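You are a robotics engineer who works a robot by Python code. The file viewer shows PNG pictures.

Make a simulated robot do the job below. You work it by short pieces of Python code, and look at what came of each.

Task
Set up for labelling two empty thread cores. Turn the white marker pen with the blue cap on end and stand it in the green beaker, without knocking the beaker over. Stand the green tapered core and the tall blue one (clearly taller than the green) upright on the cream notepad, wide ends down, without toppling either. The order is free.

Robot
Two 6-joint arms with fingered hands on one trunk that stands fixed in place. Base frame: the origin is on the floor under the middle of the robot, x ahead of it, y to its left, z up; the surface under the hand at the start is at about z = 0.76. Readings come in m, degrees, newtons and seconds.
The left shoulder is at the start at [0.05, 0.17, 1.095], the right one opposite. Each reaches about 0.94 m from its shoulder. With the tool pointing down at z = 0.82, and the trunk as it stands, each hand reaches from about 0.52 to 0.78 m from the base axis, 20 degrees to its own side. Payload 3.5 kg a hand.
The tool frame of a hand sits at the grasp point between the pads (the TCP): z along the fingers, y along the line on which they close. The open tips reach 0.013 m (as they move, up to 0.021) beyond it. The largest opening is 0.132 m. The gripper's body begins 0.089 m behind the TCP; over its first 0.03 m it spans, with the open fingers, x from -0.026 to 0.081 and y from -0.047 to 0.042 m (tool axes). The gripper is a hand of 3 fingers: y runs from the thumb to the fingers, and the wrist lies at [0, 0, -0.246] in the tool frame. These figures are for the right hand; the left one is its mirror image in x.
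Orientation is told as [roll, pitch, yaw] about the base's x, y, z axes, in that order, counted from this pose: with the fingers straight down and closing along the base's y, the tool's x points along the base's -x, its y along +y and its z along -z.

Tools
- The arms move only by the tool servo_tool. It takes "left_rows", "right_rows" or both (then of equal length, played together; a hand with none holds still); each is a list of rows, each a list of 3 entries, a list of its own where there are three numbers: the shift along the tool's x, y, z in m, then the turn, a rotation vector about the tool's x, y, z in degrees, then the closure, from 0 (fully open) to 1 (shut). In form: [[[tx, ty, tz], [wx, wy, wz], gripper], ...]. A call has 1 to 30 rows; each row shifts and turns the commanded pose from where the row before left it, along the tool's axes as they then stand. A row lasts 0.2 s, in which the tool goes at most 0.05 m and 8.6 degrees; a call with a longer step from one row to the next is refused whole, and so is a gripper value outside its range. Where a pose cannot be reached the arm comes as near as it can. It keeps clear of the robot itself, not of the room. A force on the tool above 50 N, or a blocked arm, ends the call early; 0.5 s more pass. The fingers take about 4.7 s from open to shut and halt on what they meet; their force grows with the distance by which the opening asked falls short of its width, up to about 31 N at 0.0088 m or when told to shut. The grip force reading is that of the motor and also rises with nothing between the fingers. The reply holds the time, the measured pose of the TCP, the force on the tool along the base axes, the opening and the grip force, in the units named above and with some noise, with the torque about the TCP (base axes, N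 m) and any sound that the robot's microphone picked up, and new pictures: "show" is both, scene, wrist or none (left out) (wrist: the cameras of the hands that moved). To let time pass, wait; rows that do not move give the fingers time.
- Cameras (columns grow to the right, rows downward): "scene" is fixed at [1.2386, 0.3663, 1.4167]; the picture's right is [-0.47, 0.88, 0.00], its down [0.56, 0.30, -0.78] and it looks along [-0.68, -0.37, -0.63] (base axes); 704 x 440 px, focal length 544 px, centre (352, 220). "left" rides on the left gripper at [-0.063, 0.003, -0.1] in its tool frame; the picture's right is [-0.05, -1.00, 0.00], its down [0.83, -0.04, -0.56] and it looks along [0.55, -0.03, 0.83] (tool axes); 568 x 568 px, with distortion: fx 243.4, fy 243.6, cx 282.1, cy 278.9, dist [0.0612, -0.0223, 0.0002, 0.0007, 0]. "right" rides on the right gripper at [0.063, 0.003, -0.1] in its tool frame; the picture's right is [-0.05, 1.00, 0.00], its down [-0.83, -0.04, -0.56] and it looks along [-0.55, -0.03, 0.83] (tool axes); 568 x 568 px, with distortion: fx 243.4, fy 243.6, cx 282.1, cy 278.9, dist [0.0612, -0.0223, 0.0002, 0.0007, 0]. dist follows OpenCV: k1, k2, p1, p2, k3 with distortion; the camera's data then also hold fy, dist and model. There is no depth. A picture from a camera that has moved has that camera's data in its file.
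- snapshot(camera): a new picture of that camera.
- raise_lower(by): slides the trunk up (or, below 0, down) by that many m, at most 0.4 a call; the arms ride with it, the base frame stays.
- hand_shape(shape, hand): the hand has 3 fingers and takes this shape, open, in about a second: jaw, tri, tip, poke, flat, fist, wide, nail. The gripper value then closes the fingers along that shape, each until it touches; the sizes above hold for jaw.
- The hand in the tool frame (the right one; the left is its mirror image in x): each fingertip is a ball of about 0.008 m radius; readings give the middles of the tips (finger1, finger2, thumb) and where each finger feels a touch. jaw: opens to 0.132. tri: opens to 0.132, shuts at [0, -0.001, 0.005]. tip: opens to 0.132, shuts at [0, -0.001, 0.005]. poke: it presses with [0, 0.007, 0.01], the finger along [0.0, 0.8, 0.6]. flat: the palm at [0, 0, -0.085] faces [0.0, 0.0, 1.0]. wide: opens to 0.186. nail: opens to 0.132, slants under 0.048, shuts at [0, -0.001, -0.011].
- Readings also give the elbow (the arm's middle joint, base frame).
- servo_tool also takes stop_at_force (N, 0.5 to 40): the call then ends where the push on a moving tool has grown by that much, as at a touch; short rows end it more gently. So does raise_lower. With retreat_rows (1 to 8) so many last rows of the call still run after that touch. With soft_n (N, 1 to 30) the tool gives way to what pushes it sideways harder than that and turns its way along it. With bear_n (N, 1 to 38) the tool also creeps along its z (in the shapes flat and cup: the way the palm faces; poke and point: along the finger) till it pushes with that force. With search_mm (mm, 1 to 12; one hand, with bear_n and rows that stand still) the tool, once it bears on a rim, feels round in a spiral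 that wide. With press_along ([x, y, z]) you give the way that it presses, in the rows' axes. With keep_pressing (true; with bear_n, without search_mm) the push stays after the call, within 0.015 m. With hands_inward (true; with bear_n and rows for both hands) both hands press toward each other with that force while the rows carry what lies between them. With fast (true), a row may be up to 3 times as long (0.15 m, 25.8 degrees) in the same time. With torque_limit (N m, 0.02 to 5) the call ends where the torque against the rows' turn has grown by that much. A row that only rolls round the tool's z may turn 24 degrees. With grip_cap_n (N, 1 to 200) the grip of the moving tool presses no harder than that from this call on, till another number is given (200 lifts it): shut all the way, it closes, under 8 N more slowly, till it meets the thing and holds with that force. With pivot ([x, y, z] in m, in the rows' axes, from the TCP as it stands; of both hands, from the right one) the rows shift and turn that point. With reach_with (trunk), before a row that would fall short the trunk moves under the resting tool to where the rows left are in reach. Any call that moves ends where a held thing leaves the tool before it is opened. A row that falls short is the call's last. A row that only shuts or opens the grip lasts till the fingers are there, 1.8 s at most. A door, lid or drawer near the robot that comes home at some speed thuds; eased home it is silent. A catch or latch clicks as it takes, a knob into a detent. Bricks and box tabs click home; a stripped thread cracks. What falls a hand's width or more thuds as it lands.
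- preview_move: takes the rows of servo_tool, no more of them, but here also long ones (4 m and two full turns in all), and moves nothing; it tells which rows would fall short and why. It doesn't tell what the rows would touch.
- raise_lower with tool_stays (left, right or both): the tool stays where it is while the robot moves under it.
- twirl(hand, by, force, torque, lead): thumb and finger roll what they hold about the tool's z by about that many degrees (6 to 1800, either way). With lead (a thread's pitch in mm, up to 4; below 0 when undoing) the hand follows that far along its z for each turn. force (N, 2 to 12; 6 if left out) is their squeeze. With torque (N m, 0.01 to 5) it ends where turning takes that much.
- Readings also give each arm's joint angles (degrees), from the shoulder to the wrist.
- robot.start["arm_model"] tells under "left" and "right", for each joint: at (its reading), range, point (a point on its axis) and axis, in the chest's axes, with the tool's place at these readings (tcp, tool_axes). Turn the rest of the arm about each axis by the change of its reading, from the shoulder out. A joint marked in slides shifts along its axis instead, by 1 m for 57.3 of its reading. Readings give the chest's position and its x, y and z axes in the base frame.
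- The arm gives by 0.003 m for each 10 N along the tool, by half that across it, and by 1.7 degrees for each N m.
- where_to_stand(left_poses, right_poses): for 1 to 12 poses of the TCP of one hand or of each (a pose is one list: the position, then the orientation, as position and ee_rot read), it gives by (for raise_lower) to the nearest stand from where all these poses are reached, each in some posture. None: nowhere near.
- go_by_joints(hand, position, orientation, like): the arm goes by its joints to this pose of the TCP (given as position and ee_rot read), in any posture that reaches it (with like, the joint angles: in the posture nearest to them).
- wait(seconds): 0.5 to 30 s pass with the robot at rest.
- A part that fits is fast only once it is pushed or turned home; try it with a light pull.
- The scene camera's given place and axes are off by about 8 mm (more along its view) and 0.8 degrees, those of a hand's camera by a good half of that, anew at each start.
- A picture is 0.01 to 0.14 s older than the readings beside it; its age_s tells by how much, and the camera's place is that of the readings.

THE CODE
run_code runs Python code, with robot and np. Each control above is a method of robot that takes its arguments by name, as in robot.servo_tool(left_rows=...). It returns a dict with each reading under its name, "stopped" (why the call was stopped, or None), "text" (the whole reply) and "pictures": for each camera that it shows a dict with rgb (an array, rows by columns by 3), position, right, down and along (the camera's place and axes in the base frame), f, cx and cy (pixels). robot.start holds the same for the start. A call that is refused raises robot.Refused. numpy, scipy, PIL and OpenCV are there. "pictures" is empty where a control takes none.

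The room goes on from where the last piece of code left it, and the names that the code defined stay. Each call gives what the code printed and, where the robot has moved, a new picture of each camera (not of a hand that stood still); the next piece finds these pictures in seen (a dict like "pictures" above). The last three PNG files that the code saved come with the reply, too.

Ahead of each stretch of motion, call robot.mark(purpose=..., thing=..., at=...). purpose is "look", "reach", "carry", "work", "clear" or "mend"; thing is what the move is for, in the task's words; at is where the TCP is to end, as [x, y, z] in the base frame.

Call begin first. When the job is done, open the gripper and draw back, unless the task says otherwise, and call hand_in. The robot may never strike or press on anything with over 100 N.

Request:
begin()

```text
The code runs in /workdir/runs/start0.
time: 0.0
left_position: [0.5893, 0.3193, 1.0822]
left_ee_rot: [0.0, 0.0, 0.0]
left_ft_force: [0.1, 1.7, 0.0]
left_moment: [0.02, -0.03, 0.02]
left_grip_width: 0.132
left_finger_force: 0.0
left_shape: jaw
left_fingertips: [[-0.0116, 0.0736, 0.0053], [0.012, 0.0742, 0.0045], [-0.0004, -0.0756, 0.0038]]
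left_joint angles: [15.4, 112.7, 0.0, 10.7, 0.0, -112.7, 74.6]
left_elbow: [0.4982, 0.2955, 1.2922]
right_position: [0.646, -0.1759, 1.0534]
right_ee_rot: [0.0, 0.1, 0.1]
right_ft_force: [-0.2, 0.3, 0.0]
right_moment: [-0.04, 0.02, 0.03]
right_grip_width: 0.132
right_finger_force: 0.0
right_shape: jaw
right_fingertips: [[0.0117, 0.0742, 0.0053], [-0.0118, 0.0738, 0.0048], [-0.0002, -0.0757, 0.0039]]
right_joint angles: [0.6, 109.0, 0.0, 12.0, 0.0, -109.0, -90.6]
right_elbow: [0.5507, -0.1726, 1.2676]
trunk travel left (down, up): [-0.58, 0.13]
chest position: [0.0001, 0.0001, 1.0938]
chest axes: [[1.0, 0.0, -0.0003], [0.0, 1.0, -0.0002], [0.0003, 0.0002, 1.0]]
at 0 s; pictures: scene, right, left
```

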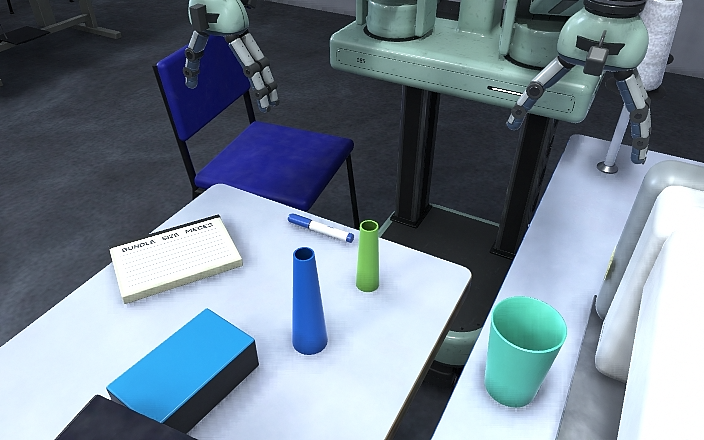

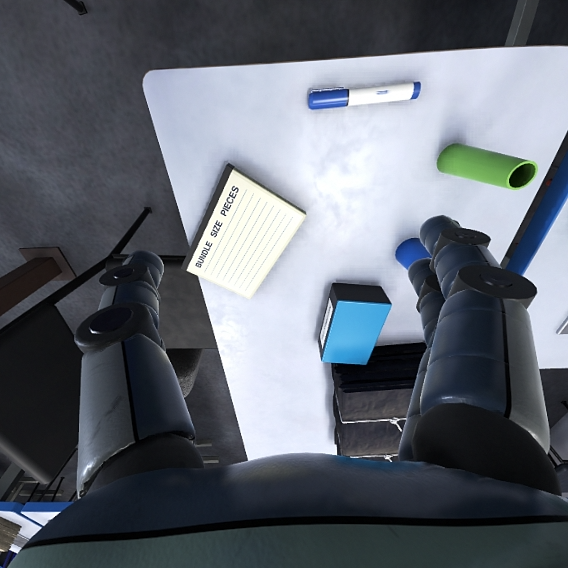

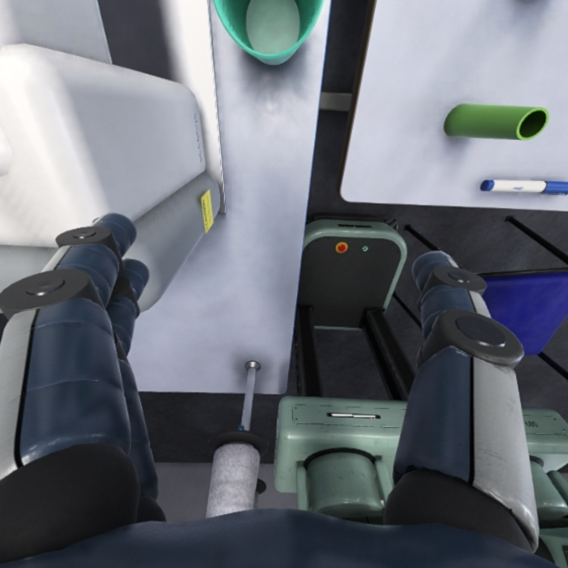

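```python
import cv2, json
from PIL import Image
S=robot.start
print(S.keys())
P=S['pictures']
for k,p in P.items():
    print(k,{a:b for a,b in p.items() if a!='rgb'})
    Image.fromarray(p['rgb']).resize((p['rgb'].shape[1]*2,p['rgb'].shape[0]*2),Image.LANCZOS).save(f'{k}0.png')
print(json.dumps(S['arm_model'],default=str))
```

```text
dict_keys(['stopped', 'text', 'time', 'left_position', 'left_ee_rot', 'left_ft_force', 'left_moment', 'left_grip_width', 'left_finger_force', 'left_shape', 'left_fingertips', 'left_joint angles', 'left_elbow', 'right_position', 'right_ee_rot', 'right_ft_force', 'right_moment', 'right_grip_width', 'right_finger_force', 'right_shape', 'right_fingertips', 'right_joint angles', 'right_elbow', 'trunk travel left (down, up)', 'chest position', 'chest axes', 'pictures', 'arm_model'])
scene {'position': array([1.2386, 0.3663, 1.4167]), 'right': array([-0.4738,  0.8806,  0.    ]), 'down': array([ 0.5554,  0.2988, -0.7761]), 'along': array([-0.6834, -0.3677, -0.6306]), 'f': 544.5, 'cx': 352.0, 'cy': 220.0, 'age_s': 0.069}
right {'position': array([ 0.5833, -0.1714,  1.154 ]), 'right': array([ 5.280e-02,  9.987e-01, -2.000e-04]), 'down': array([ 0.8312, -0.0439,  0.5541]), 'along': array([ 0.5533, -0.0294, -0.8325]), 'f': 243.4, 'cx': 282.1, 'cy': 278.9, 'fy': 243.6, 'dist': array([ 0.0612, -0.0223,  0.0002,  0.0007,  0.    ]), 'model': 'radial', 'age_s': 0.032}
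left {'position': array([0.6507, 0.3227, 1.1833]), 'right': array([ 0.0513, -0.9986, -0.0015]), 'down': array([-0.8311, -0.0435,  0.5545]), 'along': array([-0.5538, -0.0272, -0.8322]), 'f': 243.4, 'cx': 282.1, 'cy': 278.9, 'fy': 243.6, 'dist': array([ 0.0612, -0.0223,  0.0002,  0.0007,  0.    ]), 'model': 'radial', 'age_s': 0.048}
{"left": {"at": [15.44, 112.73, 0.01, 10.66, 0.0, -112.73, 74.56], "range": [[-107.0, 107.0], [38.0, 138.0], [0.0, 0.0], [0.0, 16.0], [-164.0, 164.0], [-115.0, 115.0], [-172.0, 172.0]], "point": [[0.0497, 0.1698, -0.1293], [0.0497, 0.1698, 0.0007], [0.3164, 0.2435, 0.1168], [0.4996, 0.2941, 0.1965], [0.4996, 0.2941, 0.1965], [0.5885, 0.3186, 0.2351], [0.5885, 0.3186, 0.1701]], "axis": [[-0.0003, -0.0002, 1.0], [0.2662, -0.9639, -0.0001], [0.0, 0.0, 0.0], [0.8889, 0.2455, 0.3867], [-0.8889, -0.2455, -0.3867], [0.2663, -0.9639, -0.0001], [-0.0003, -0.0002, 1.0]], "slides": [false, false, false, true, false, false, false], "tcp": [0.5885, 0.3187, -0.0112], "tool_axes": [[-1.0, 0.0, -0.0003], [0.0, 1.0, 0.0002], [0.0003, 0.0002, -1.0]]}, "right": {"at": [0.56, 109.0, 0.0, 12.03, 0.0, -109.0, -90.56], "range": [[-107.0, 107.0], [38.0, 138.0], [0.0, 0.0], [0.0, 16.0], [-164.0, 164.0], [-115.0, 115.0], [-172.0, 172.0]], "point": [[0.0497, -0.1702, -0.1293], [0.0497, -0.1702, 0.0007], [0.3333, -0.173, 0.0984], [0.5508, -0.1751, 0.1734], [0.5508, -0.1751, 0.1734], [0.6453, -0.176, 0.206], [0.6454, -0.176, 0.141]], "axis": [[0.0003, 0.0002, -1.0], [-0.0097, -1.0, -0.0002], [0.0, 0.0, 0.0], [0.9454, -0.0093, 0.3258], [0.9454, -0.0093, 0.3258], [-0.0098, -1.0, -0.0001], [0.0003, 0.0001, -1.0]], "slides": [false, false, false, true, false, false, false], "tcp": [0.6454, -0.176, -0.0404], "tool_axes": [[-1.0, 0.0, -0.0003], [0.0, 1.0, 0.0001], [0.0003, 0.0001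, -1.0]]}}
at 0 s; pictures: scene0.png, right0.png, left0.png
```

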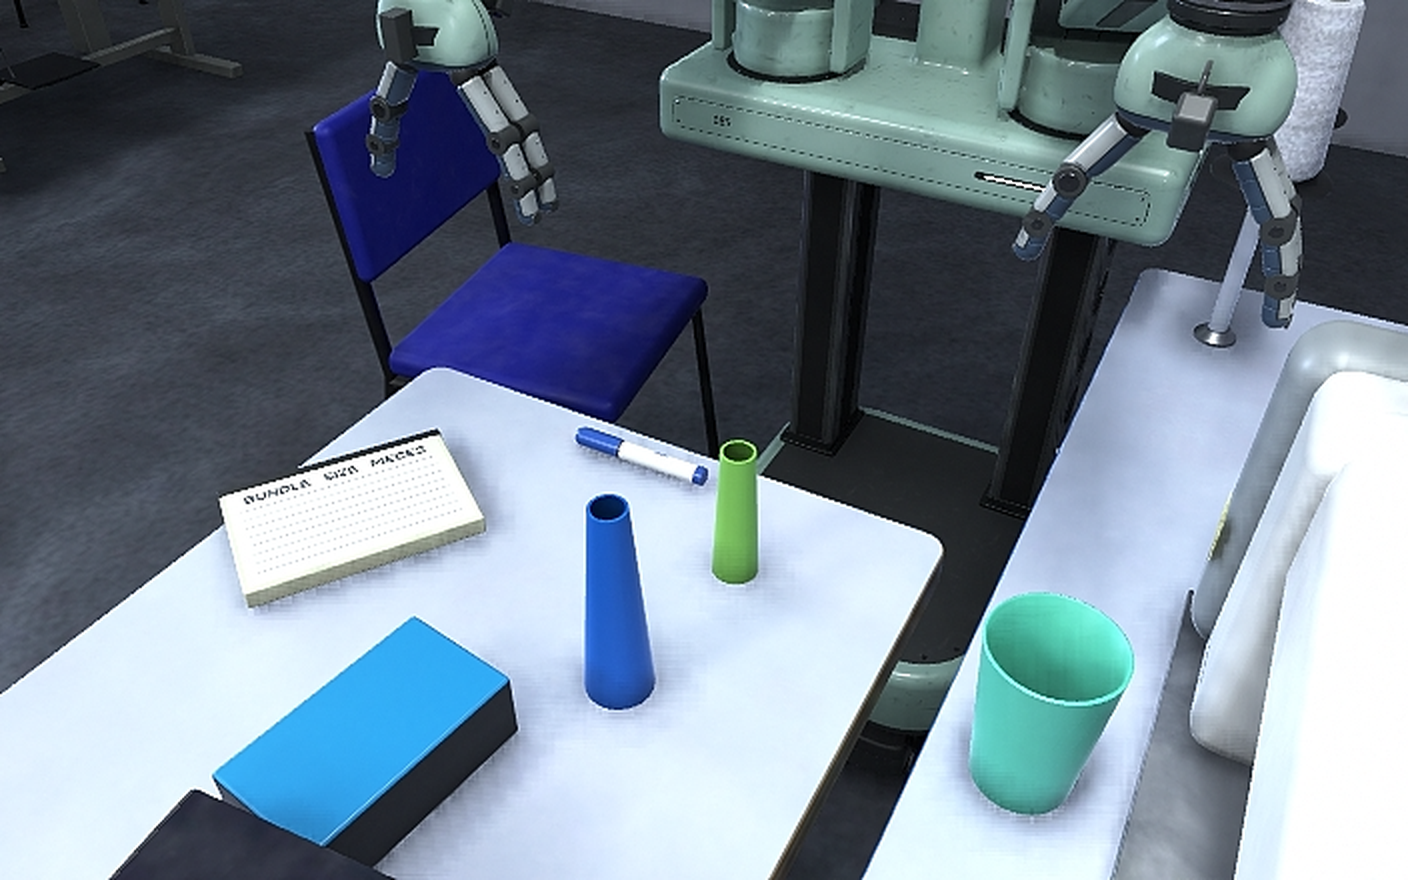

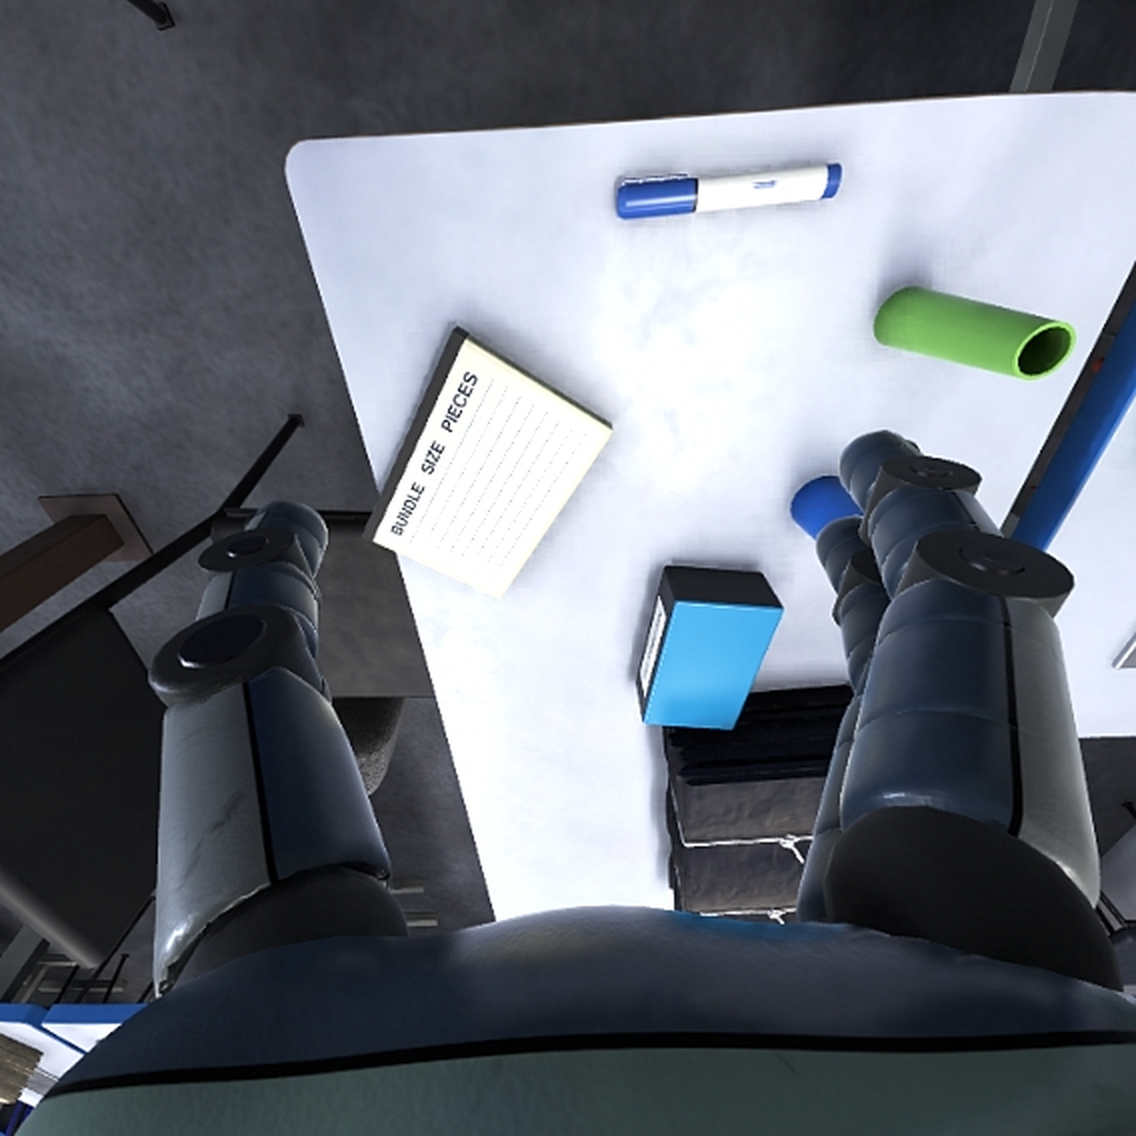

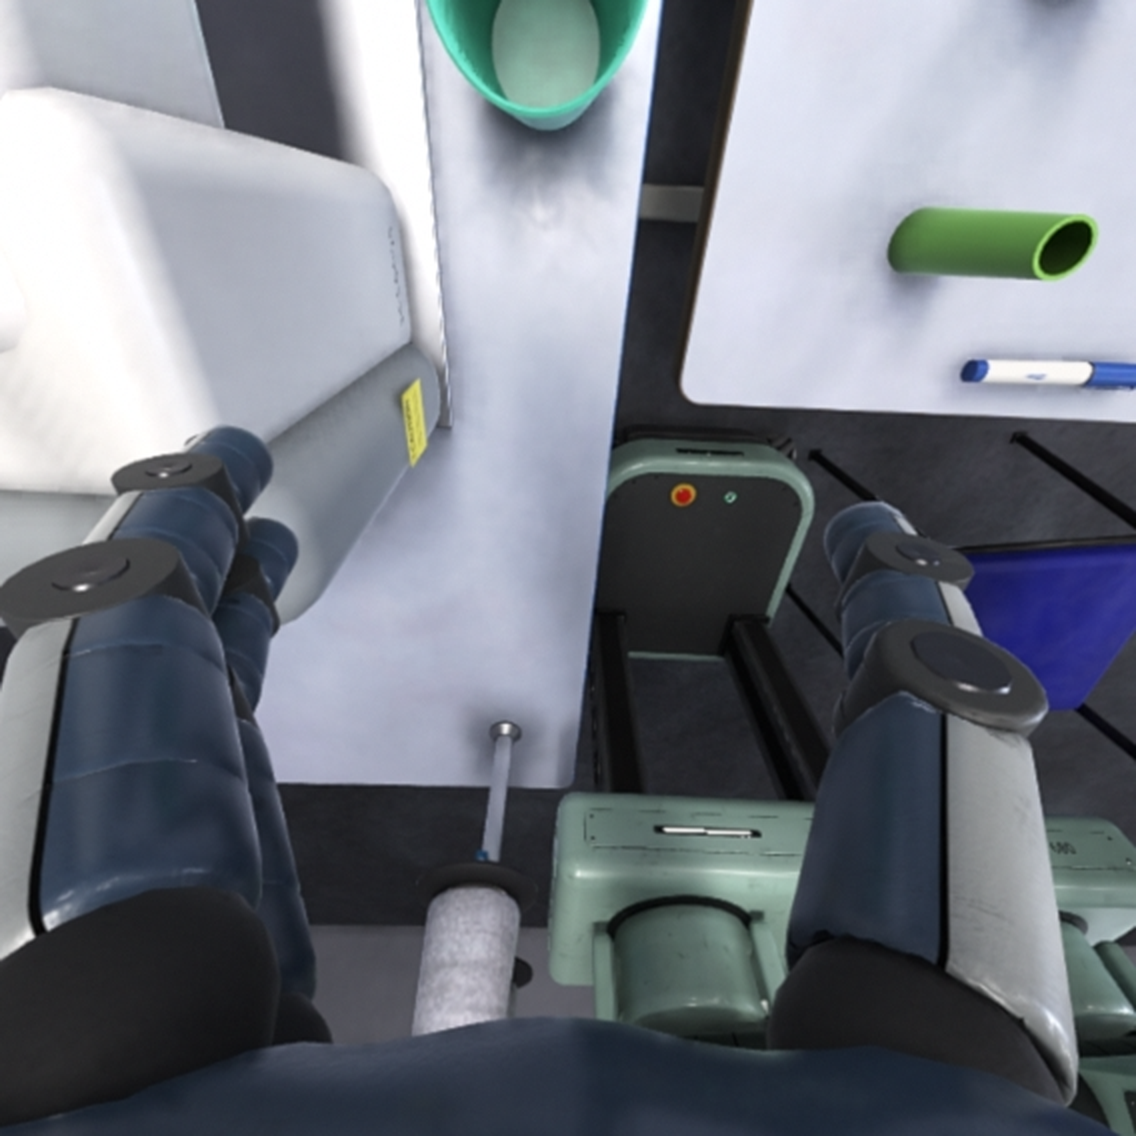

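```python
from scipy.spatial.transform import Rotation as Rot
np.set_printoptions(precision=4,suppress=True)
def ray(p,u,v):
    if 'dist' in p:
        K=np.array([[p['f'],0,p['cx']],[0,p['fy'],p['cy']],[0,0,1]])
        x,y=cv2.undistortPointsIter(np.array([[[u,v]]],float),K,np.array(p['dist']),None,None,(cv2.TERM_CRITERIA_COUNT,100,0))[0,0]
    else:
        x,y=(u-p['cx'])/p['f'],(v-p['cy'])/p['f']
    d=x*np.array(p['right'])+y*np.array(p['down'])+np.array(p['along'])
    return np.array(p['position']),d/np.linalg.norm(d)
def proj(p,X):
    d=np.array(X)-p['position']; x=d@p['right']/(d@p['along']); y=d@p['down']/(d@p['along'])
    if 'dist' in p:
        k1,k2,p1,p2,k3=p['dist']; r=x*x+y*y; s=1+k1*r+k2*r*r
        x,y=x*s+2*p1*x*y+p2*(r+2*x*x), y*s+p1*(r+2*y*y)+2*p2*x*y
        return np.array([p['cx']+p['f']*x,p['cy']+p['fy']*y])
    return np.array([p['cx']+p['f']*x,p['cy']+p['f']*y])
def onz(p,u,v,z):
    o,d=ray(p,u,v); return o+d*(z-o[2])/d[2]
def tri(*obs):
    A=np.zeros((3,3));b=np.zeros(3);rs=[]
    for p,u,v in obs:
        o,d=ray(p,u,v);M=np.eye(3)-np.outer(d,d);A+=M;b+=M@o;rs.append((o,M))
    X=np.linalg.solve(A,b)
    return X,[round(float(np.linalg.norm(M@(X-o))),4) for o,M in rs]
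def crop(p,box,s,name):
    im=Image.fromarray(p['rgb']).crop(box); im=im.resize((im.width*s,im.height*s),Image.BICUBIC); im.save(name)
sc,ri,le=P['scene'],P['right'],P['left']
print('green top',tri((sc,369,226),(ri,522,174),(le,532,123.5)))
print('pen butt',tri((sc,351.5,238),(ri,419.5,90),(le,483,185.5)))
print('pen cap/white',tri((sc,310,223.5),(ri,347.5,97),(le,545,187)))
print('pen cap end',tri((sc,289,217.5),(ri,308,99.5)))
print('pad',tri((sc,219,215),(ri,228.5,163)),tri((sc,110,249),(ri,182,269)),tri((sc,123,297.5),(ri,249.5,298.5)),tri((sc,242,259),(ri,306,214)))
print('box',tri((sc,207.5,308.5),(ri,337.5,300.5)),tri((sc,254.5,339.5),(ri,391,304)),tri((sc,107,388),(ri,322,361)))
crop(sc,(270,200,410,370),6,'a.png');crop(sc,(460,280,600,420),6,'b.png');crop(sc,(95,200,255,320),6,'c.png')
```

```text
green top (array([0.6515, 0.0743, 0.8771]), [0.0067, 0.0017, 0.0063])
pen butt (array([0.5699, 0.0014, 0.7607]), [0.0057, 0.0009, 0.0058])
pen cap/white (array([ 0.5722, -0.0881,  0.7655]), [0.0085, 0.0007, 0.0081])
pen cap end (array([ 0.5696, -0.1354,  0.7506]), [0.002, 0.002])
pad (array([ 0.6369, -0.2512,  0.7611]), [0.0017, 0.0017]) (array([ 0.8073, -0.3644,  0.7631]), [0.0057, 0.0057]) (array([ 0.8829, -0.2502,  0.7649]), [0.0039, 0.0039]) (array([ 0.7168, -0.137 ,  0.7614]), [0.0031, 0.0031])
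box (array([ 0.8634, -0.083 ,  0.8068]), [0.0038, 0.0038]) (array([0.8772, 0.0133, 0.8065]), [0.0031, 0.0031]) (array([ 1.0301, -0.1065,  0.8077]), [0.0024, 0.0024])
at 0 s; pictures: a.png, b.png, c.png
```

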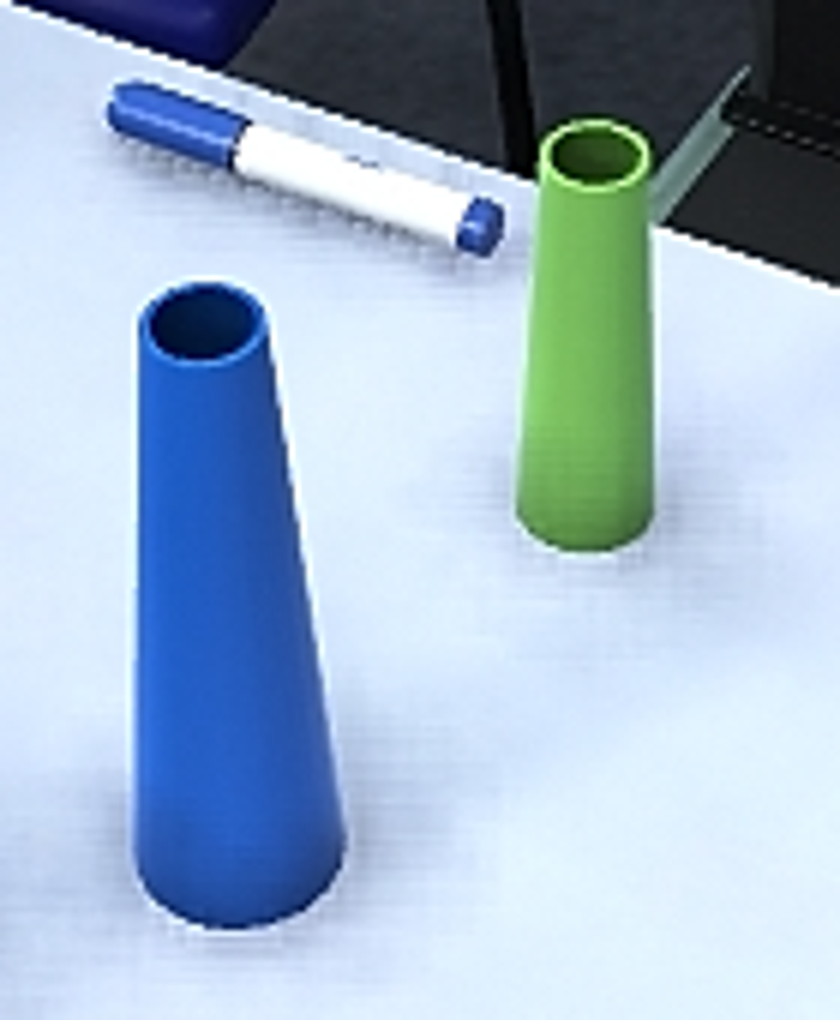

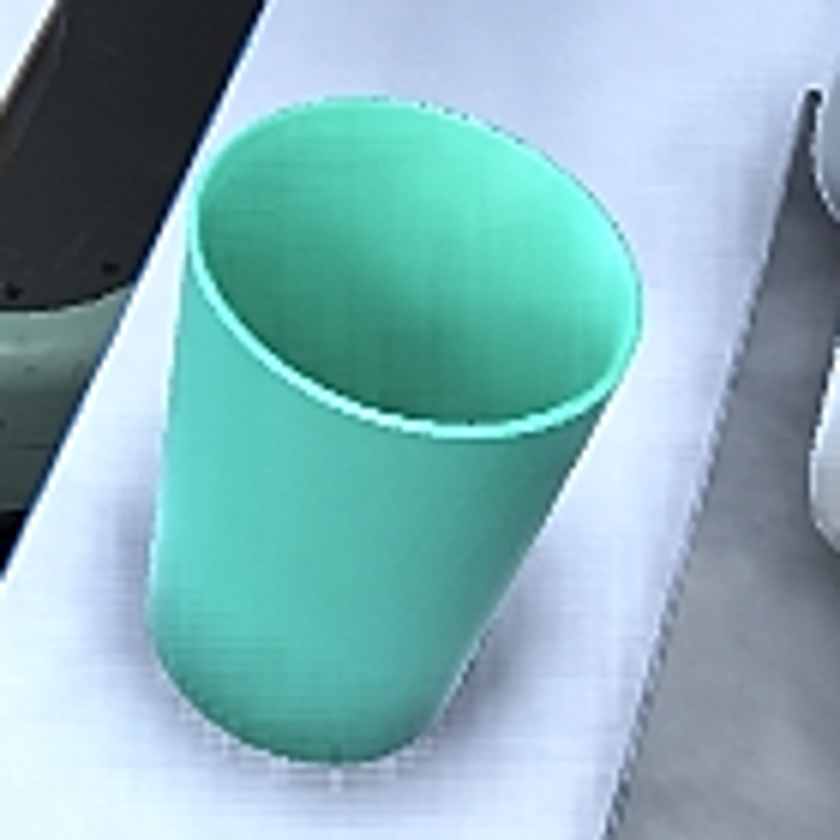

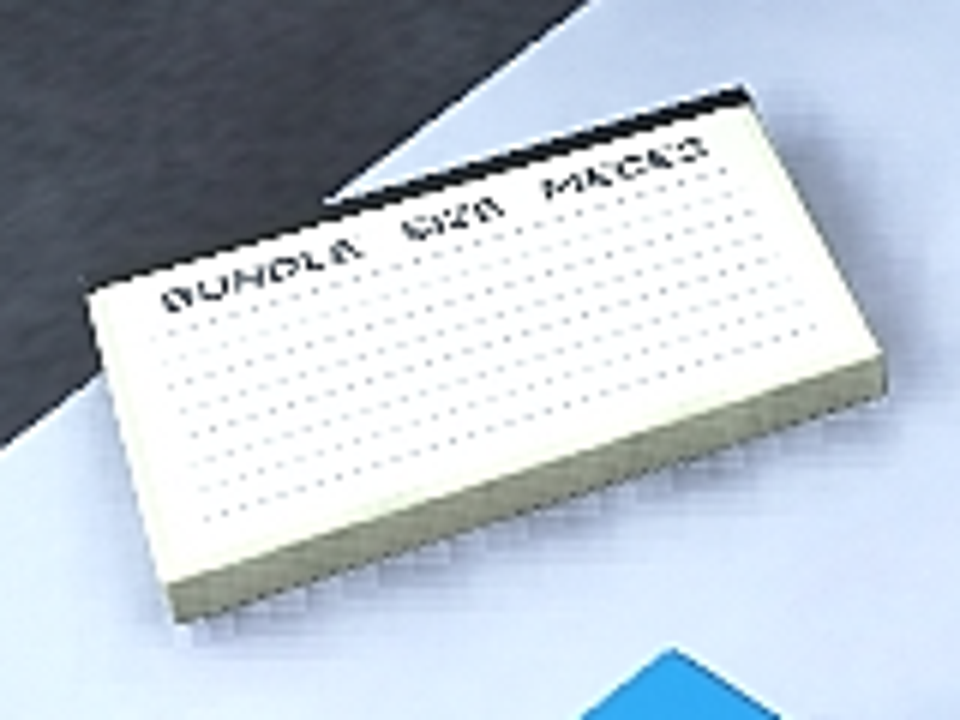

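```python
from PIL import ImageDraw
def montage(items,name,s=8,half=20,cols=4):
    W=2*half*s; rows=(len(items)+cols-1)//cols
    M=Image.new('RGB',(cols*W,rows*W))
    for i,(p,u,v) in enumerate(items):
        A=np.array([[s,0,W/2-s*u],[0,s,W/2-s*v]],float)
        im=Image.fromarray(cv2.warpAffine(p['rgb'],A,(W,W),flags=cv2.INTER_CUBIC))
        d=ImageDraw.Draw(im); c=W/2
        d.line([c-10,c,c+10,c],fill='red');d.line([c,c-10,c,c+10],fill='red');d.text((3,3),f'{i}: {u:.1f},{v:.1f}',fill='red');d.rectangle([0,0,W-1,W-1],outline='black')
        M.paste(im,((i%cols)*W,(i//cols)*W))
    M.save(name)
R0=np.diag([-1.,1,-1])
def Rof(rpy): return Rot.from_euler('xyz',rpy,degrees=True).as_matrix()@R0
def rpyof(R): return Rot.from_matrix(R@R0.T).as_euler('xyz',degrees=True)
def tips(r,h):
    R=Rof(r[h+'_ee_rot']); return np.array(r[h+'_position'])+np.array(r[h+'_fingertips'])@R.T
it=[]
for h in ['right','left']:
    for t in tips(S,h): it.append((sc,*proj(sc,t)))
montage(it,'a.png',cols=3)
it=[(sc,219,213.7),(ri,228.5,163),(sc,109.3,248.7),(ri,186,269.5),(sc,122.3,297),(ri,249.5,298.5),(sc,242,258),(ri,306,214),
(sc,207.2,307.8),(ri,337.5,300.5),(sc,254.5,339.5),(ri,391,304),(sc,107,388),(ri,322,361),(sc,160,424),(ri,367,364)]
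montage(it,'b.png')
it=[(sc,369,225.5),(ri,522,174),(le,532,123.5),(sc,350.5,237.5),(ri,419.5,90),(le,485,185.5),(sc,309.5,223.5),(ri,347.5,97),(le,545,187),(sc,367,284),(ri,455,160),(le,460,121)]
montage(it,'c.png',cols=3)
```

```text
at 0 s; pictures: a.png, b.png, c.png
```

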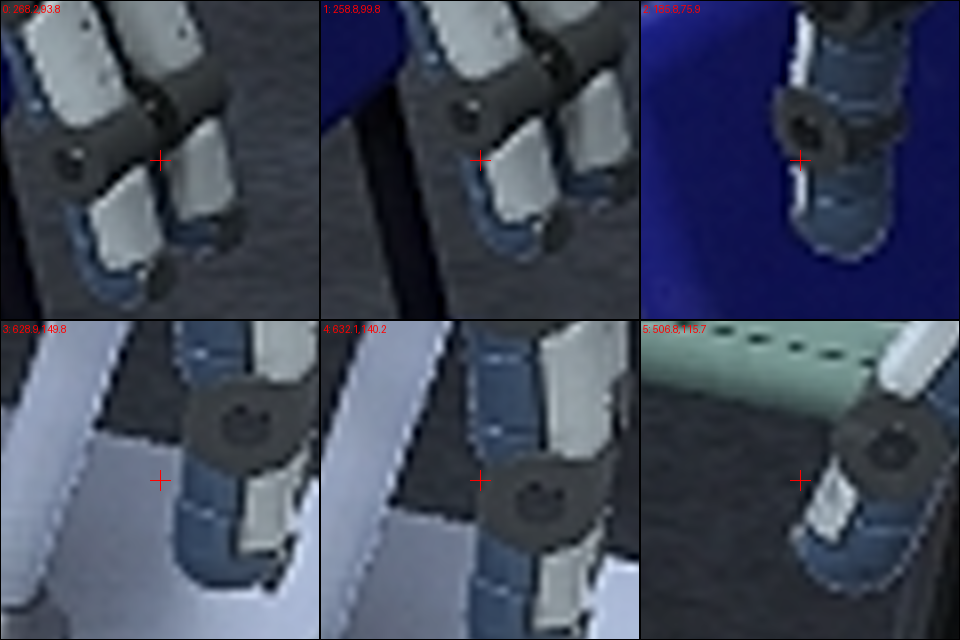

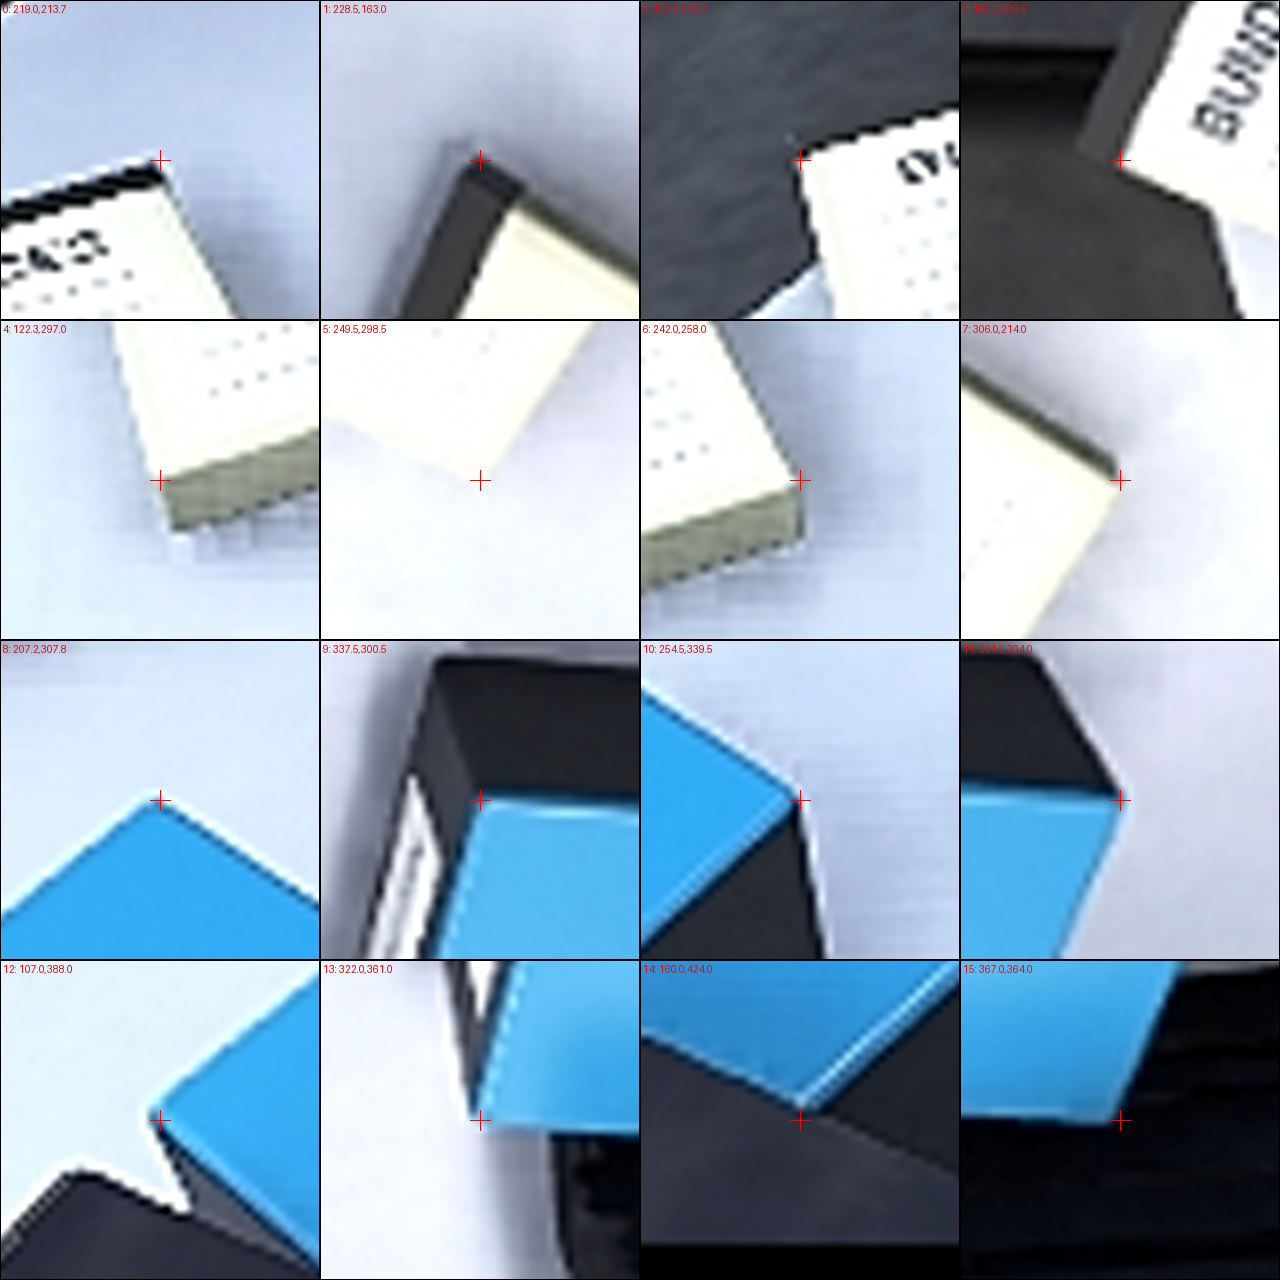

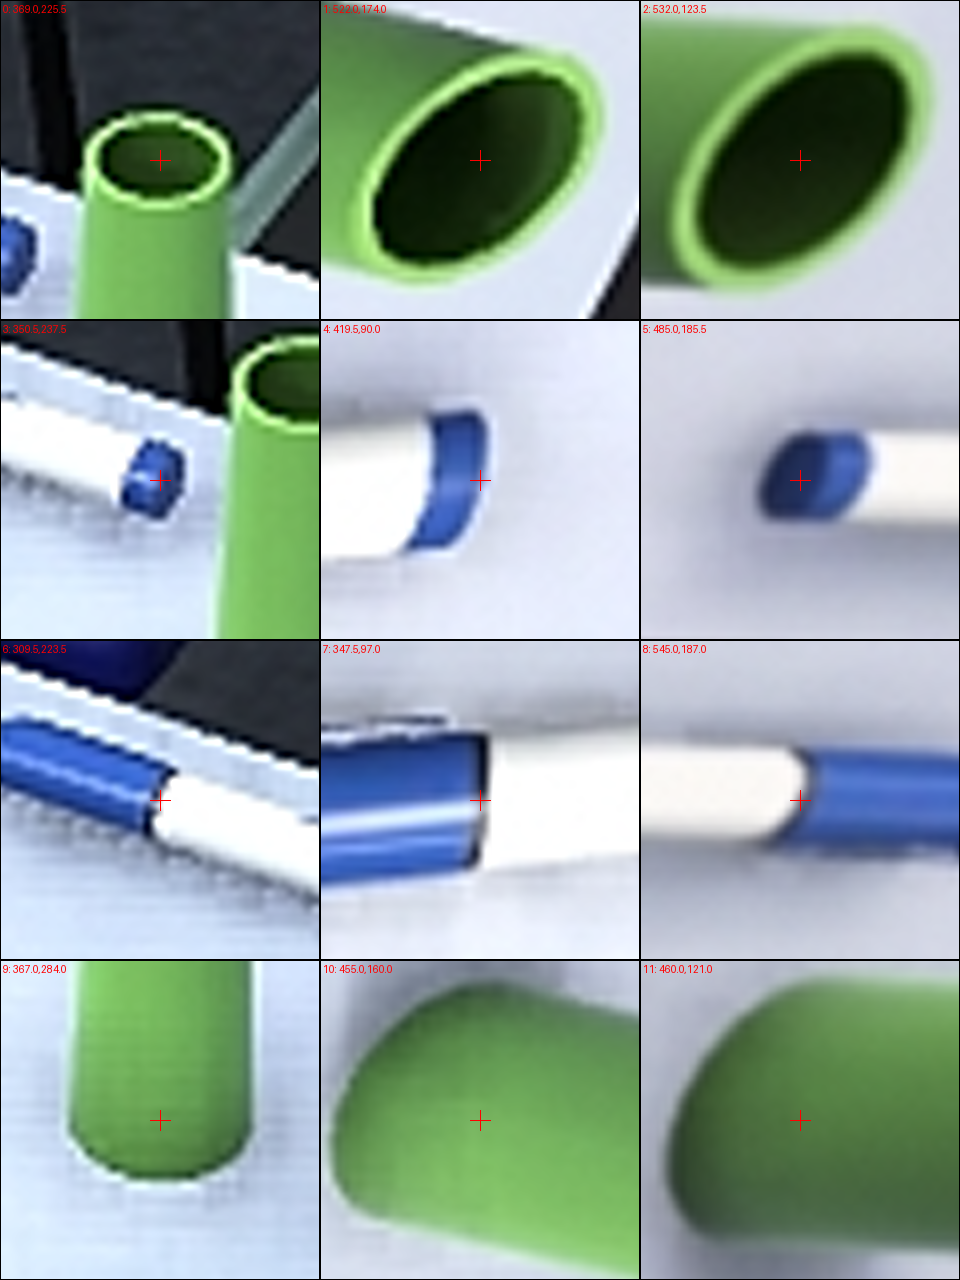

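```python
from scipy.optimize import least_squares
for k in P: P[k]['name']=k
def corr(p,c):
    q=dict(p); B=np.array([p['right'],p['down'],p['along']]).T
    U,_,Vt=np.linalg.svd(B);B=U@Vt
    q['position']=np.array(p['position'])+B@c[:3]; B=B@Rot.from_rotvec(c[3:]).as_matrix()
    q['right'],q['down'],q['along']=B.T; return q
tr,tl=tips(S,'right'),tips(S,'left')
known=[(sc,tr[2],191.2,82.5),(sc,tr[1],263.8,106.7),(sc,tr[0],272.9,99.9),(sc,tl[0],637.3,156.9),(sc,tl[2],513.4,123.2)]
pts={'gtop':[(sc,368.8,225.3),(ri,521.7,174.8),(le,532,123.5)],
'gbot':[(sc,367,283.2),(ri,454,160),(le,459.5,120)],
'butt':[(sc,351.2,237.8),(ri,417,89.8),(le,484,185)],
'capj':[(sc,310.5,223.8),(ri,346.5,97),(le,541.5,186.5)],
'p0':[(sc,218.7,214),(ri,227,164.2)],'p1':[(sc,109.3,248.7),(ri,186,269.8)],'p2':[(sc,122.3,297),(ri,249.5,298.8)],'p3':[(sc,242,258),(ri,306,214)],
'b0':[(sc,207.2,307.8),(ri,337.5,300.5)],'b1':[(sc,254.5,339.5),(ri,391,304)],'b2':[(sc,106.3,388),(ri,321.5,361.5)]}
level=[['p0','p1','p2','p3'],['b0','b1','b2'],['butt','capj']]
vert=[('gtop','gbot')]
cams=['scene','right','left']
def BA():
    names=list(pts); X0=np.array([tri(*pts[n])[0] for n in names])
    def res(x):
        C={k:x[6*i:6*i+6] for i,k in enumerate(cams)}; X=dict(zip(names,x[18:].reshape(-1,3))); r=[]
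        r+=list(C['scene']/np.array([.006,.006,.012,.01,.01,.01]))
        for k in cams[1:]: r+=list(C[k]/np.array([.003,.003,.005,.006,.006,.006]))
        for p,Y,u,v in known: r+=list((proj(corr(p,C[p['name']]),Y)-[u,v])/1.0)
        for n in names:
            for p,u,v in pts[n]: r+=list((proj(corr(p,C[p['name']]),X[n])-[u,v])/0.6)
        for g in level:
            for n in g[1:]: r.append((X[n][2]-X[g[0]][2])/0.001)
        for a,b in vert: r+=list((X[a][:2]-X[b][:2])/0.001)
        return np.array(r)
    s=least_squares(res,np.r_[np.zeros(18),X0.ravel()],x_scale=0.01)
    C={k:s.x[6*i:6*i+6] for i,k in enumerate(cams)}; X=dict(zip(names,s.x[18:].reshape(-1,3)))
    sd=np.sqrt(np.diag(np.linalg.inv(s.jac.T@s.jac)))[18:].reshape(-1,3)
    print('cost',s.cost,len(s.fun),np.abs(s.fun).max());print(C)
    for i,n in enumerate(names): print(n,X[n],sd[i])
    return C,X
C,X=BA()
def cc(p,name=None): return corr(p,C[name or p['name']])
scc,ric,lec=cc(sc),cc(ri),cc(le)
crop(le,(195,0,345,90),7,'a.png')
it=[(ri,*proj(ric,t)) for t in tr]+[(le,*proj(lec,t)) for t in tl]
montage(it,'b.png',s=4,half=40,cols=3)
```

```text
cost 10.958691387221096 88 1.2305685787447063
{'scene': array([-0.0071, -0.0029,  0.0041,  0.009 , -0.0007, -0.0016]), 'right': array([-0.0012,  0.0028, -0.0052,  0.0036, -0.0007, -0.0031]), 'left': array([0.0016, 0.001 , 0.0027, 0.0017, 0.0009, 0.0015])}
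gtop [0.6499 0.0701 0.8833] [0.0022 0.0014 0.0022]
gbot [0.6511 0.0709 0.761 ] [0.0023 0.0015 0.0029]
butt [ 0.5678 -0.0042  0.767 ] [0.0026 0.0017 0.0028]
capj [ 0.5694 -0.0916  0.7678] [0.0026 0.002  0.0029]
p0 [ 0.6363 -0.2553  0.7759] [0.0025 0.0028 0.0028]
p1 [ 0.8071 -0.3613  0.7761] [0.0023 0.0034 0.0029]
p2 [ 0.8799 -0.2533  0.7759] [0.002  0.0029 0.0029]
p3 [ 0.7138 -0.1416  0.7755] [0.0022 0.0023 0.0028]
b0 [ 0.8593 -0.0881  0.8164] [0.0019 0.0022 0.0027]
b1 [0.873  0.0075 0.816 ] [0.0019 0.0019 0.0027]
b2 [ 1.0264 -0.1112  0.8165] [0.0017 0.0027 0.0028]
at 0 s; pictures: a.png, b.png
```

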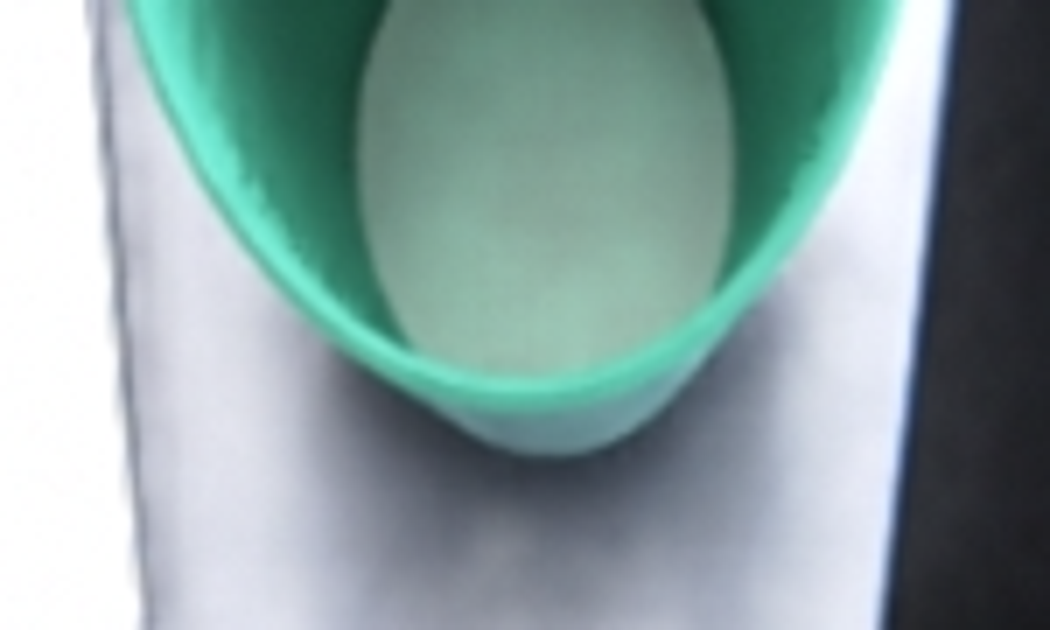

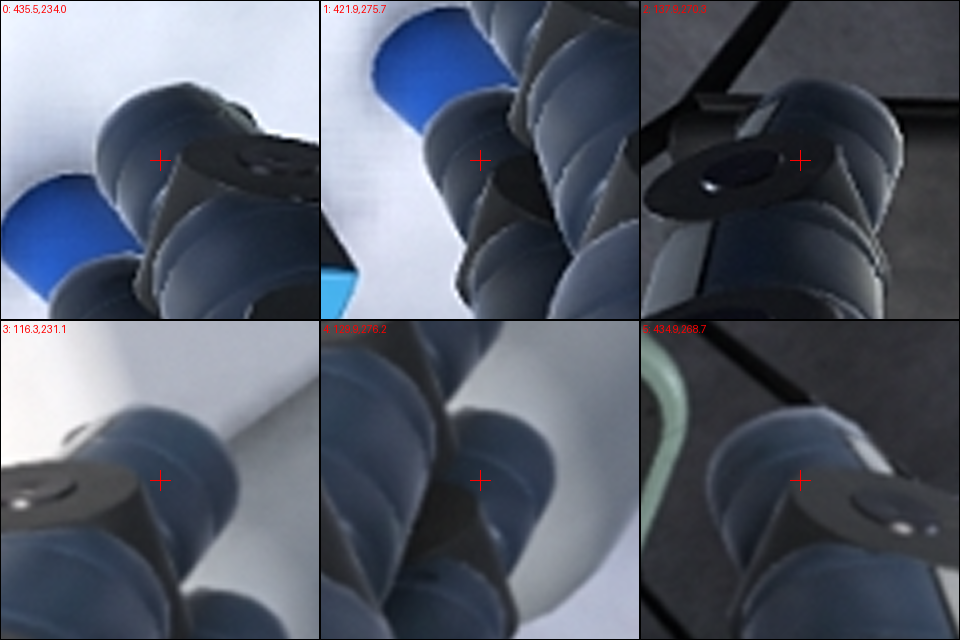

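```python
def z2(box,s,L): return [(box[0]+(a+.5)/s-.5,box[1]+(b+.5)/s-.5) for a,b in L]
def cres(p,L,c,z,r): return [np.linalg.norm(onz(p,u,v,z)[:2]-c)-r for u,v in L]
rim_s=z2((460,280),6,[(188,225),(230,140),(370,95),(500,130),(600,205),(643,305),(600,400),(475,440),(340,405),(230,320)])
rim_l=z2((195,0),7,[(128,0),(185,150),(270,280),(400,385),(520,413),(650,380),(770,280),(850,150),(905,0)])
bot_s=z2((460,280),6,[(147,620),(175,690),(250,747),(335,765),(400,748),(437,712)])
bot_l=z2((195,0),7,[(470,432),(550,458),(630,432)])
f=lambda x: cres(scc,rim_s,x[:2],x[2],x[3])+cres(lec,rim_l,x[:2],x[2],x[3])+cres(scc,bot_s,x[:2],x[4],x[5])+cres(lec,bot_l,x[:2],x[4],x[5])
s=least_squares(f,[.75,.33,.88,.045,.76,.03]);print('beaker',s.x,np.abs(s.fun).max()); BK=s.x
bt=z2((270,200),6,[(139,325),(204,281),(268,320),(204,367)]); bb=z2((270,200),6,[(135,860),(165,908),(235,928),(310,905),(346,848)])
f=lambda x: cres(scc,bt,x[:2],x[2],x[3])+cres(scc,bb,x[:2],x[4],x[5])+cres(ric,[(395,255),(410,237.5),(400,243),(401,265)],x[:2],x[4],x[5])
s=least_squares(f,[.8,.07,.93,.015,.76,.03]);print('blue',s.x,np.abs(s.fun).max()); BL=s.x
gt=z2((270,200),6,[(540,158),(596,118),(652,154),(596,193)]); gb=z2((270,200),6,[(517,505),(540,540),(586,552),(632,540),(656,505)])
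f=lambda x: cres(scc,gt,x[:2],x[2],x[3])+cres(scc,gb,x[:2],.76,x[4])
s=least_squares(f,[.65,.07,.88,.015,.02]);print('green',s.x,np.abs(s.fun).max())
for u,v in [(308,99.5),(347,88.5),(347,105.5),(380,85),(380,102.5),(412,82),(411,98.5),(417,89.8),(325,88.7),(325,108)]: print((u,v),onz(ric,u,v,.769))
print('pad bottom',onz(scc,124,303.5,.76),onz(scc,242.5,265.5,.76))
print('table edge',[onz(ric,u,v,.76) for u,v in [(150,70),(350,58),(520,46),(200,280)]],onz(scc,470,272,.76))
print('counter edge',[onz(scc,u,v,.76) for u,v in [(572,137),(431,439)]])
print('stand',tri((scc,607,167),(lec,252.5,365.5)))
print('label',tri((scc,610,267),(lec,207,211)))
```

```text
beaker [0.7329 0.337  0.8901 0.0459 0.7566 0.0343] 0.0010910385095310726
blue [0.7984 0.0481 0.9343 0.0141 0.7602 0.0284] 0.0015750541285130502
green [0.6514 0.0712 0.8858 0.0149 0.0196] 0.0005731161560142434
(308, 99.5) [ 0.569  -0.1399  0.769 ]
(347, 88.5) [ 0.5611 -0.0917  0.769 ]
(347, 105.5) [ 0.578  -0.0899  0.769 ]
(380, 85) [ 0.5603 -0.0516  0.769 ]
(380, 102.5) [ 0.5776 -0.0485  0.769 ]
(412, 82) [ 0.5599 -0.0134  0.769 ]
(411, 98.5) [ 0.5761 -0.0105  0.769 ]
(417, 89.8) [ 0.5679 -0.0053  0.769 ]
(325, 88.7) [ 0.5597 -0.119   0.769 ]
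(325, 108) [ 0.5789 -0.1179  0.769 ]
pad bottom [ 0.8801 -0.2546  0.76  ] [ 0.7167 -0.1406  0.76  ]
table edge [array([ 0.5313, -0.3337,  0.76  ]), array([ 0.5323, -0.0893,  0.76  ]), array([0.5325, 0.1087, 0.76  ]), array([ 0.841 , -0.3482,  0.76  ])] [0.5429 0.2148 0.76  ]
counter edge [array([-0.0172,  0.2787,  0.76  ]), array([0.8621, 0.271 , 0.76  ])]
stand (array([0.0967, 0.3717, 0.7686]), [0.0005, 0.0005])
label (array([0.5376, 0.4157, 0.8581]), [0.0001, 0.0001])
at 0 s; pictures: none, as the robot has not moved
```

```python
from scipy.interpolate import CubicSpline, PchipInterpolator
from scipy.spatial.transform import Slerp
last=S; grip={'left':0.,'right':0.}
def pose(h): return np.array(last[h+'_position']),Rof(last[h+'_ee_rot'])
def plan(h,wps,g=None,v=0.04,w=7.5,start=None,nmin=2):
    p0,Ra=start or pose(h)
    Ps=np.array([p0]+[np.array(a,float) for a,b in wps]); Rs=[Ra]+[Rof(b) if np.shape(b)==(3,) else b for a,b in wps]
    d=[max(np.linalg.norm(Ps[i+1]-Ps[i])/v,np.degrees(Rot.from_matrix(Rs[i].T@Rs[i+1]).magnitude())/w,1e-3) for i in range(len(wps))]
    t=np.r_[0,np.cumsum(d)]; fp=PchipInterpolator(t,Ps); fr=Slerp(t,Rot.from_matrix(np.array(Rs)))
    n=max(nmin,int(np.ceil(t[-1])))
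    while True:
        sp=np.minimum(1,np.minimum(np.arange(n)+1,n-np.arange(n))/2.5); s=np.minimum(np.r_[0,np.cumsum(sp)]/sp.sum()*t[-1],t[-1])
        pp=fp(s); RR=fr(s).as_matrix()
        sh=[RR[i].T@(pp[i+1]-pp[i]) for i in range(n)]; tu=[Rot.from_matrix(RR[i].T@RR[i+1]).as_rotvec(degrees=True) for i in range(n)]
        if max(map(np.linalg.norm,sh))<=min(.049,v*1.2) and max(map(np.linalg.norm,tu))<=min(8.5,w*1.1): break
        n+=1
    g0=grip[h]; g1=g0 if g is None else g
    rows=[[sh[i].tolist(),tu[i].tolist(),float(g0+(g1-g0)*(i+1)/n)] for i in range(n)]
    return rows,list(zip(pp,RR))
def run(h,rows,**k):
    global last
    last=robot.servo_tool(**{h+'_rows':rows},**k); grip[h]=rows[-1][2]
    o='left' if h=='right' else 'right'
    print('\n'.join(l for l in last['text'].split('\n') if not l.startswith((o,'chest axes','trunk')))); return last
def still(g,n=1): return [[[0,0,0],[0,0,0],g]]*n
# inner floor of beaker
fl=z2((195,0),7,[(357,150),(385,10),(700,10),(737,170),(715,290),(400,340),(370,270)])
s=least_squares(lambda x:cres(lec,fl,BK[:2],x[0],x[1]),[.77,.03]);print('floor',s.x,s.fun)
blue=np.array([.7984,.0481,.878]); Rb=Rof([0,-62,24])
gb_=blue+Rb[:,2]*0.005; pre=gb_-Rb[:,2]*0.07
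rows,path=plan('right',[(pre,Rb)],g=0.35)
print(pre,len(rows)); print(robot.preview_move(right_rows=rows)['text'])
r2,_=plan('right',[(pre,Rb),(gb_,Rb),(gb_+[0,0,.07],Rb),([.797,-.277,.95],[0,-62,-5]),([.797,-.277,.894],[0,-62,-5])],v=.045,w=8)
print(len(r2)); print(robot.preview_move(right_rows=r2[:30])['text'])
```

```text
floor [0.762  0.0325] [-0.0005  0.0001  0.0001  0.0002 -0.0002  0.0001  0.0001]
[0.746  0.0248 0.9085] 10
every row is in reach
right fingertips at the last pose, as now bent (base frame): [[0.715, 0.092, 0.896], [0.726, 0.096, 0.917], [0.78, -0.042, 0.907]]
29
every row is in reach
right fingertips at the last pose, as now bent (base frame): [[0.802, -0.203, 0.882], [0.813, -0.204, 0.903], [0.793, -0.352, 0.893]]
at 0 s; pictures: scene
```

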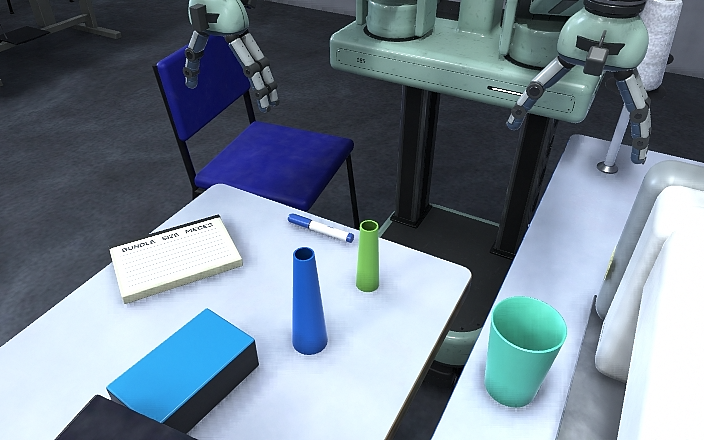

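```python
robot.mark(purpose='reach',thing='tall blue core',at=gb_.tolist())
r=run('right',rows)
```

```text
time: 3.4
right_position: [0.7464, 0.0238, 0.9073]
right_ee_rot: [-0.3, -62.0, 24.3]
right_ft_force: [-1.0, 0.0, 0.3]
right_moment: [0.01, 0.0, 0.0]
right_grip_width: 0.0843
right_finger_force: 0.0
right_shape: jaw
right_fingertips: [[0.0111, 0.0515, 0.0052], [-0.0116, 0.0512, 0.0058], [0.0005, -0.0518, 0.0046]]
right_joint angles: [-12.1, 82.1, 0.0, 5.4, 27.6, -23.0, -121.5]
right_elbow: [0.4498, -0.0801, 1.0379]
right joints allow a turn about the tool's z of: [290.0, -50.0]
chest position: [-0.0, 0.0002, 1.0938]
at 3 s; pictures: scene, right
```

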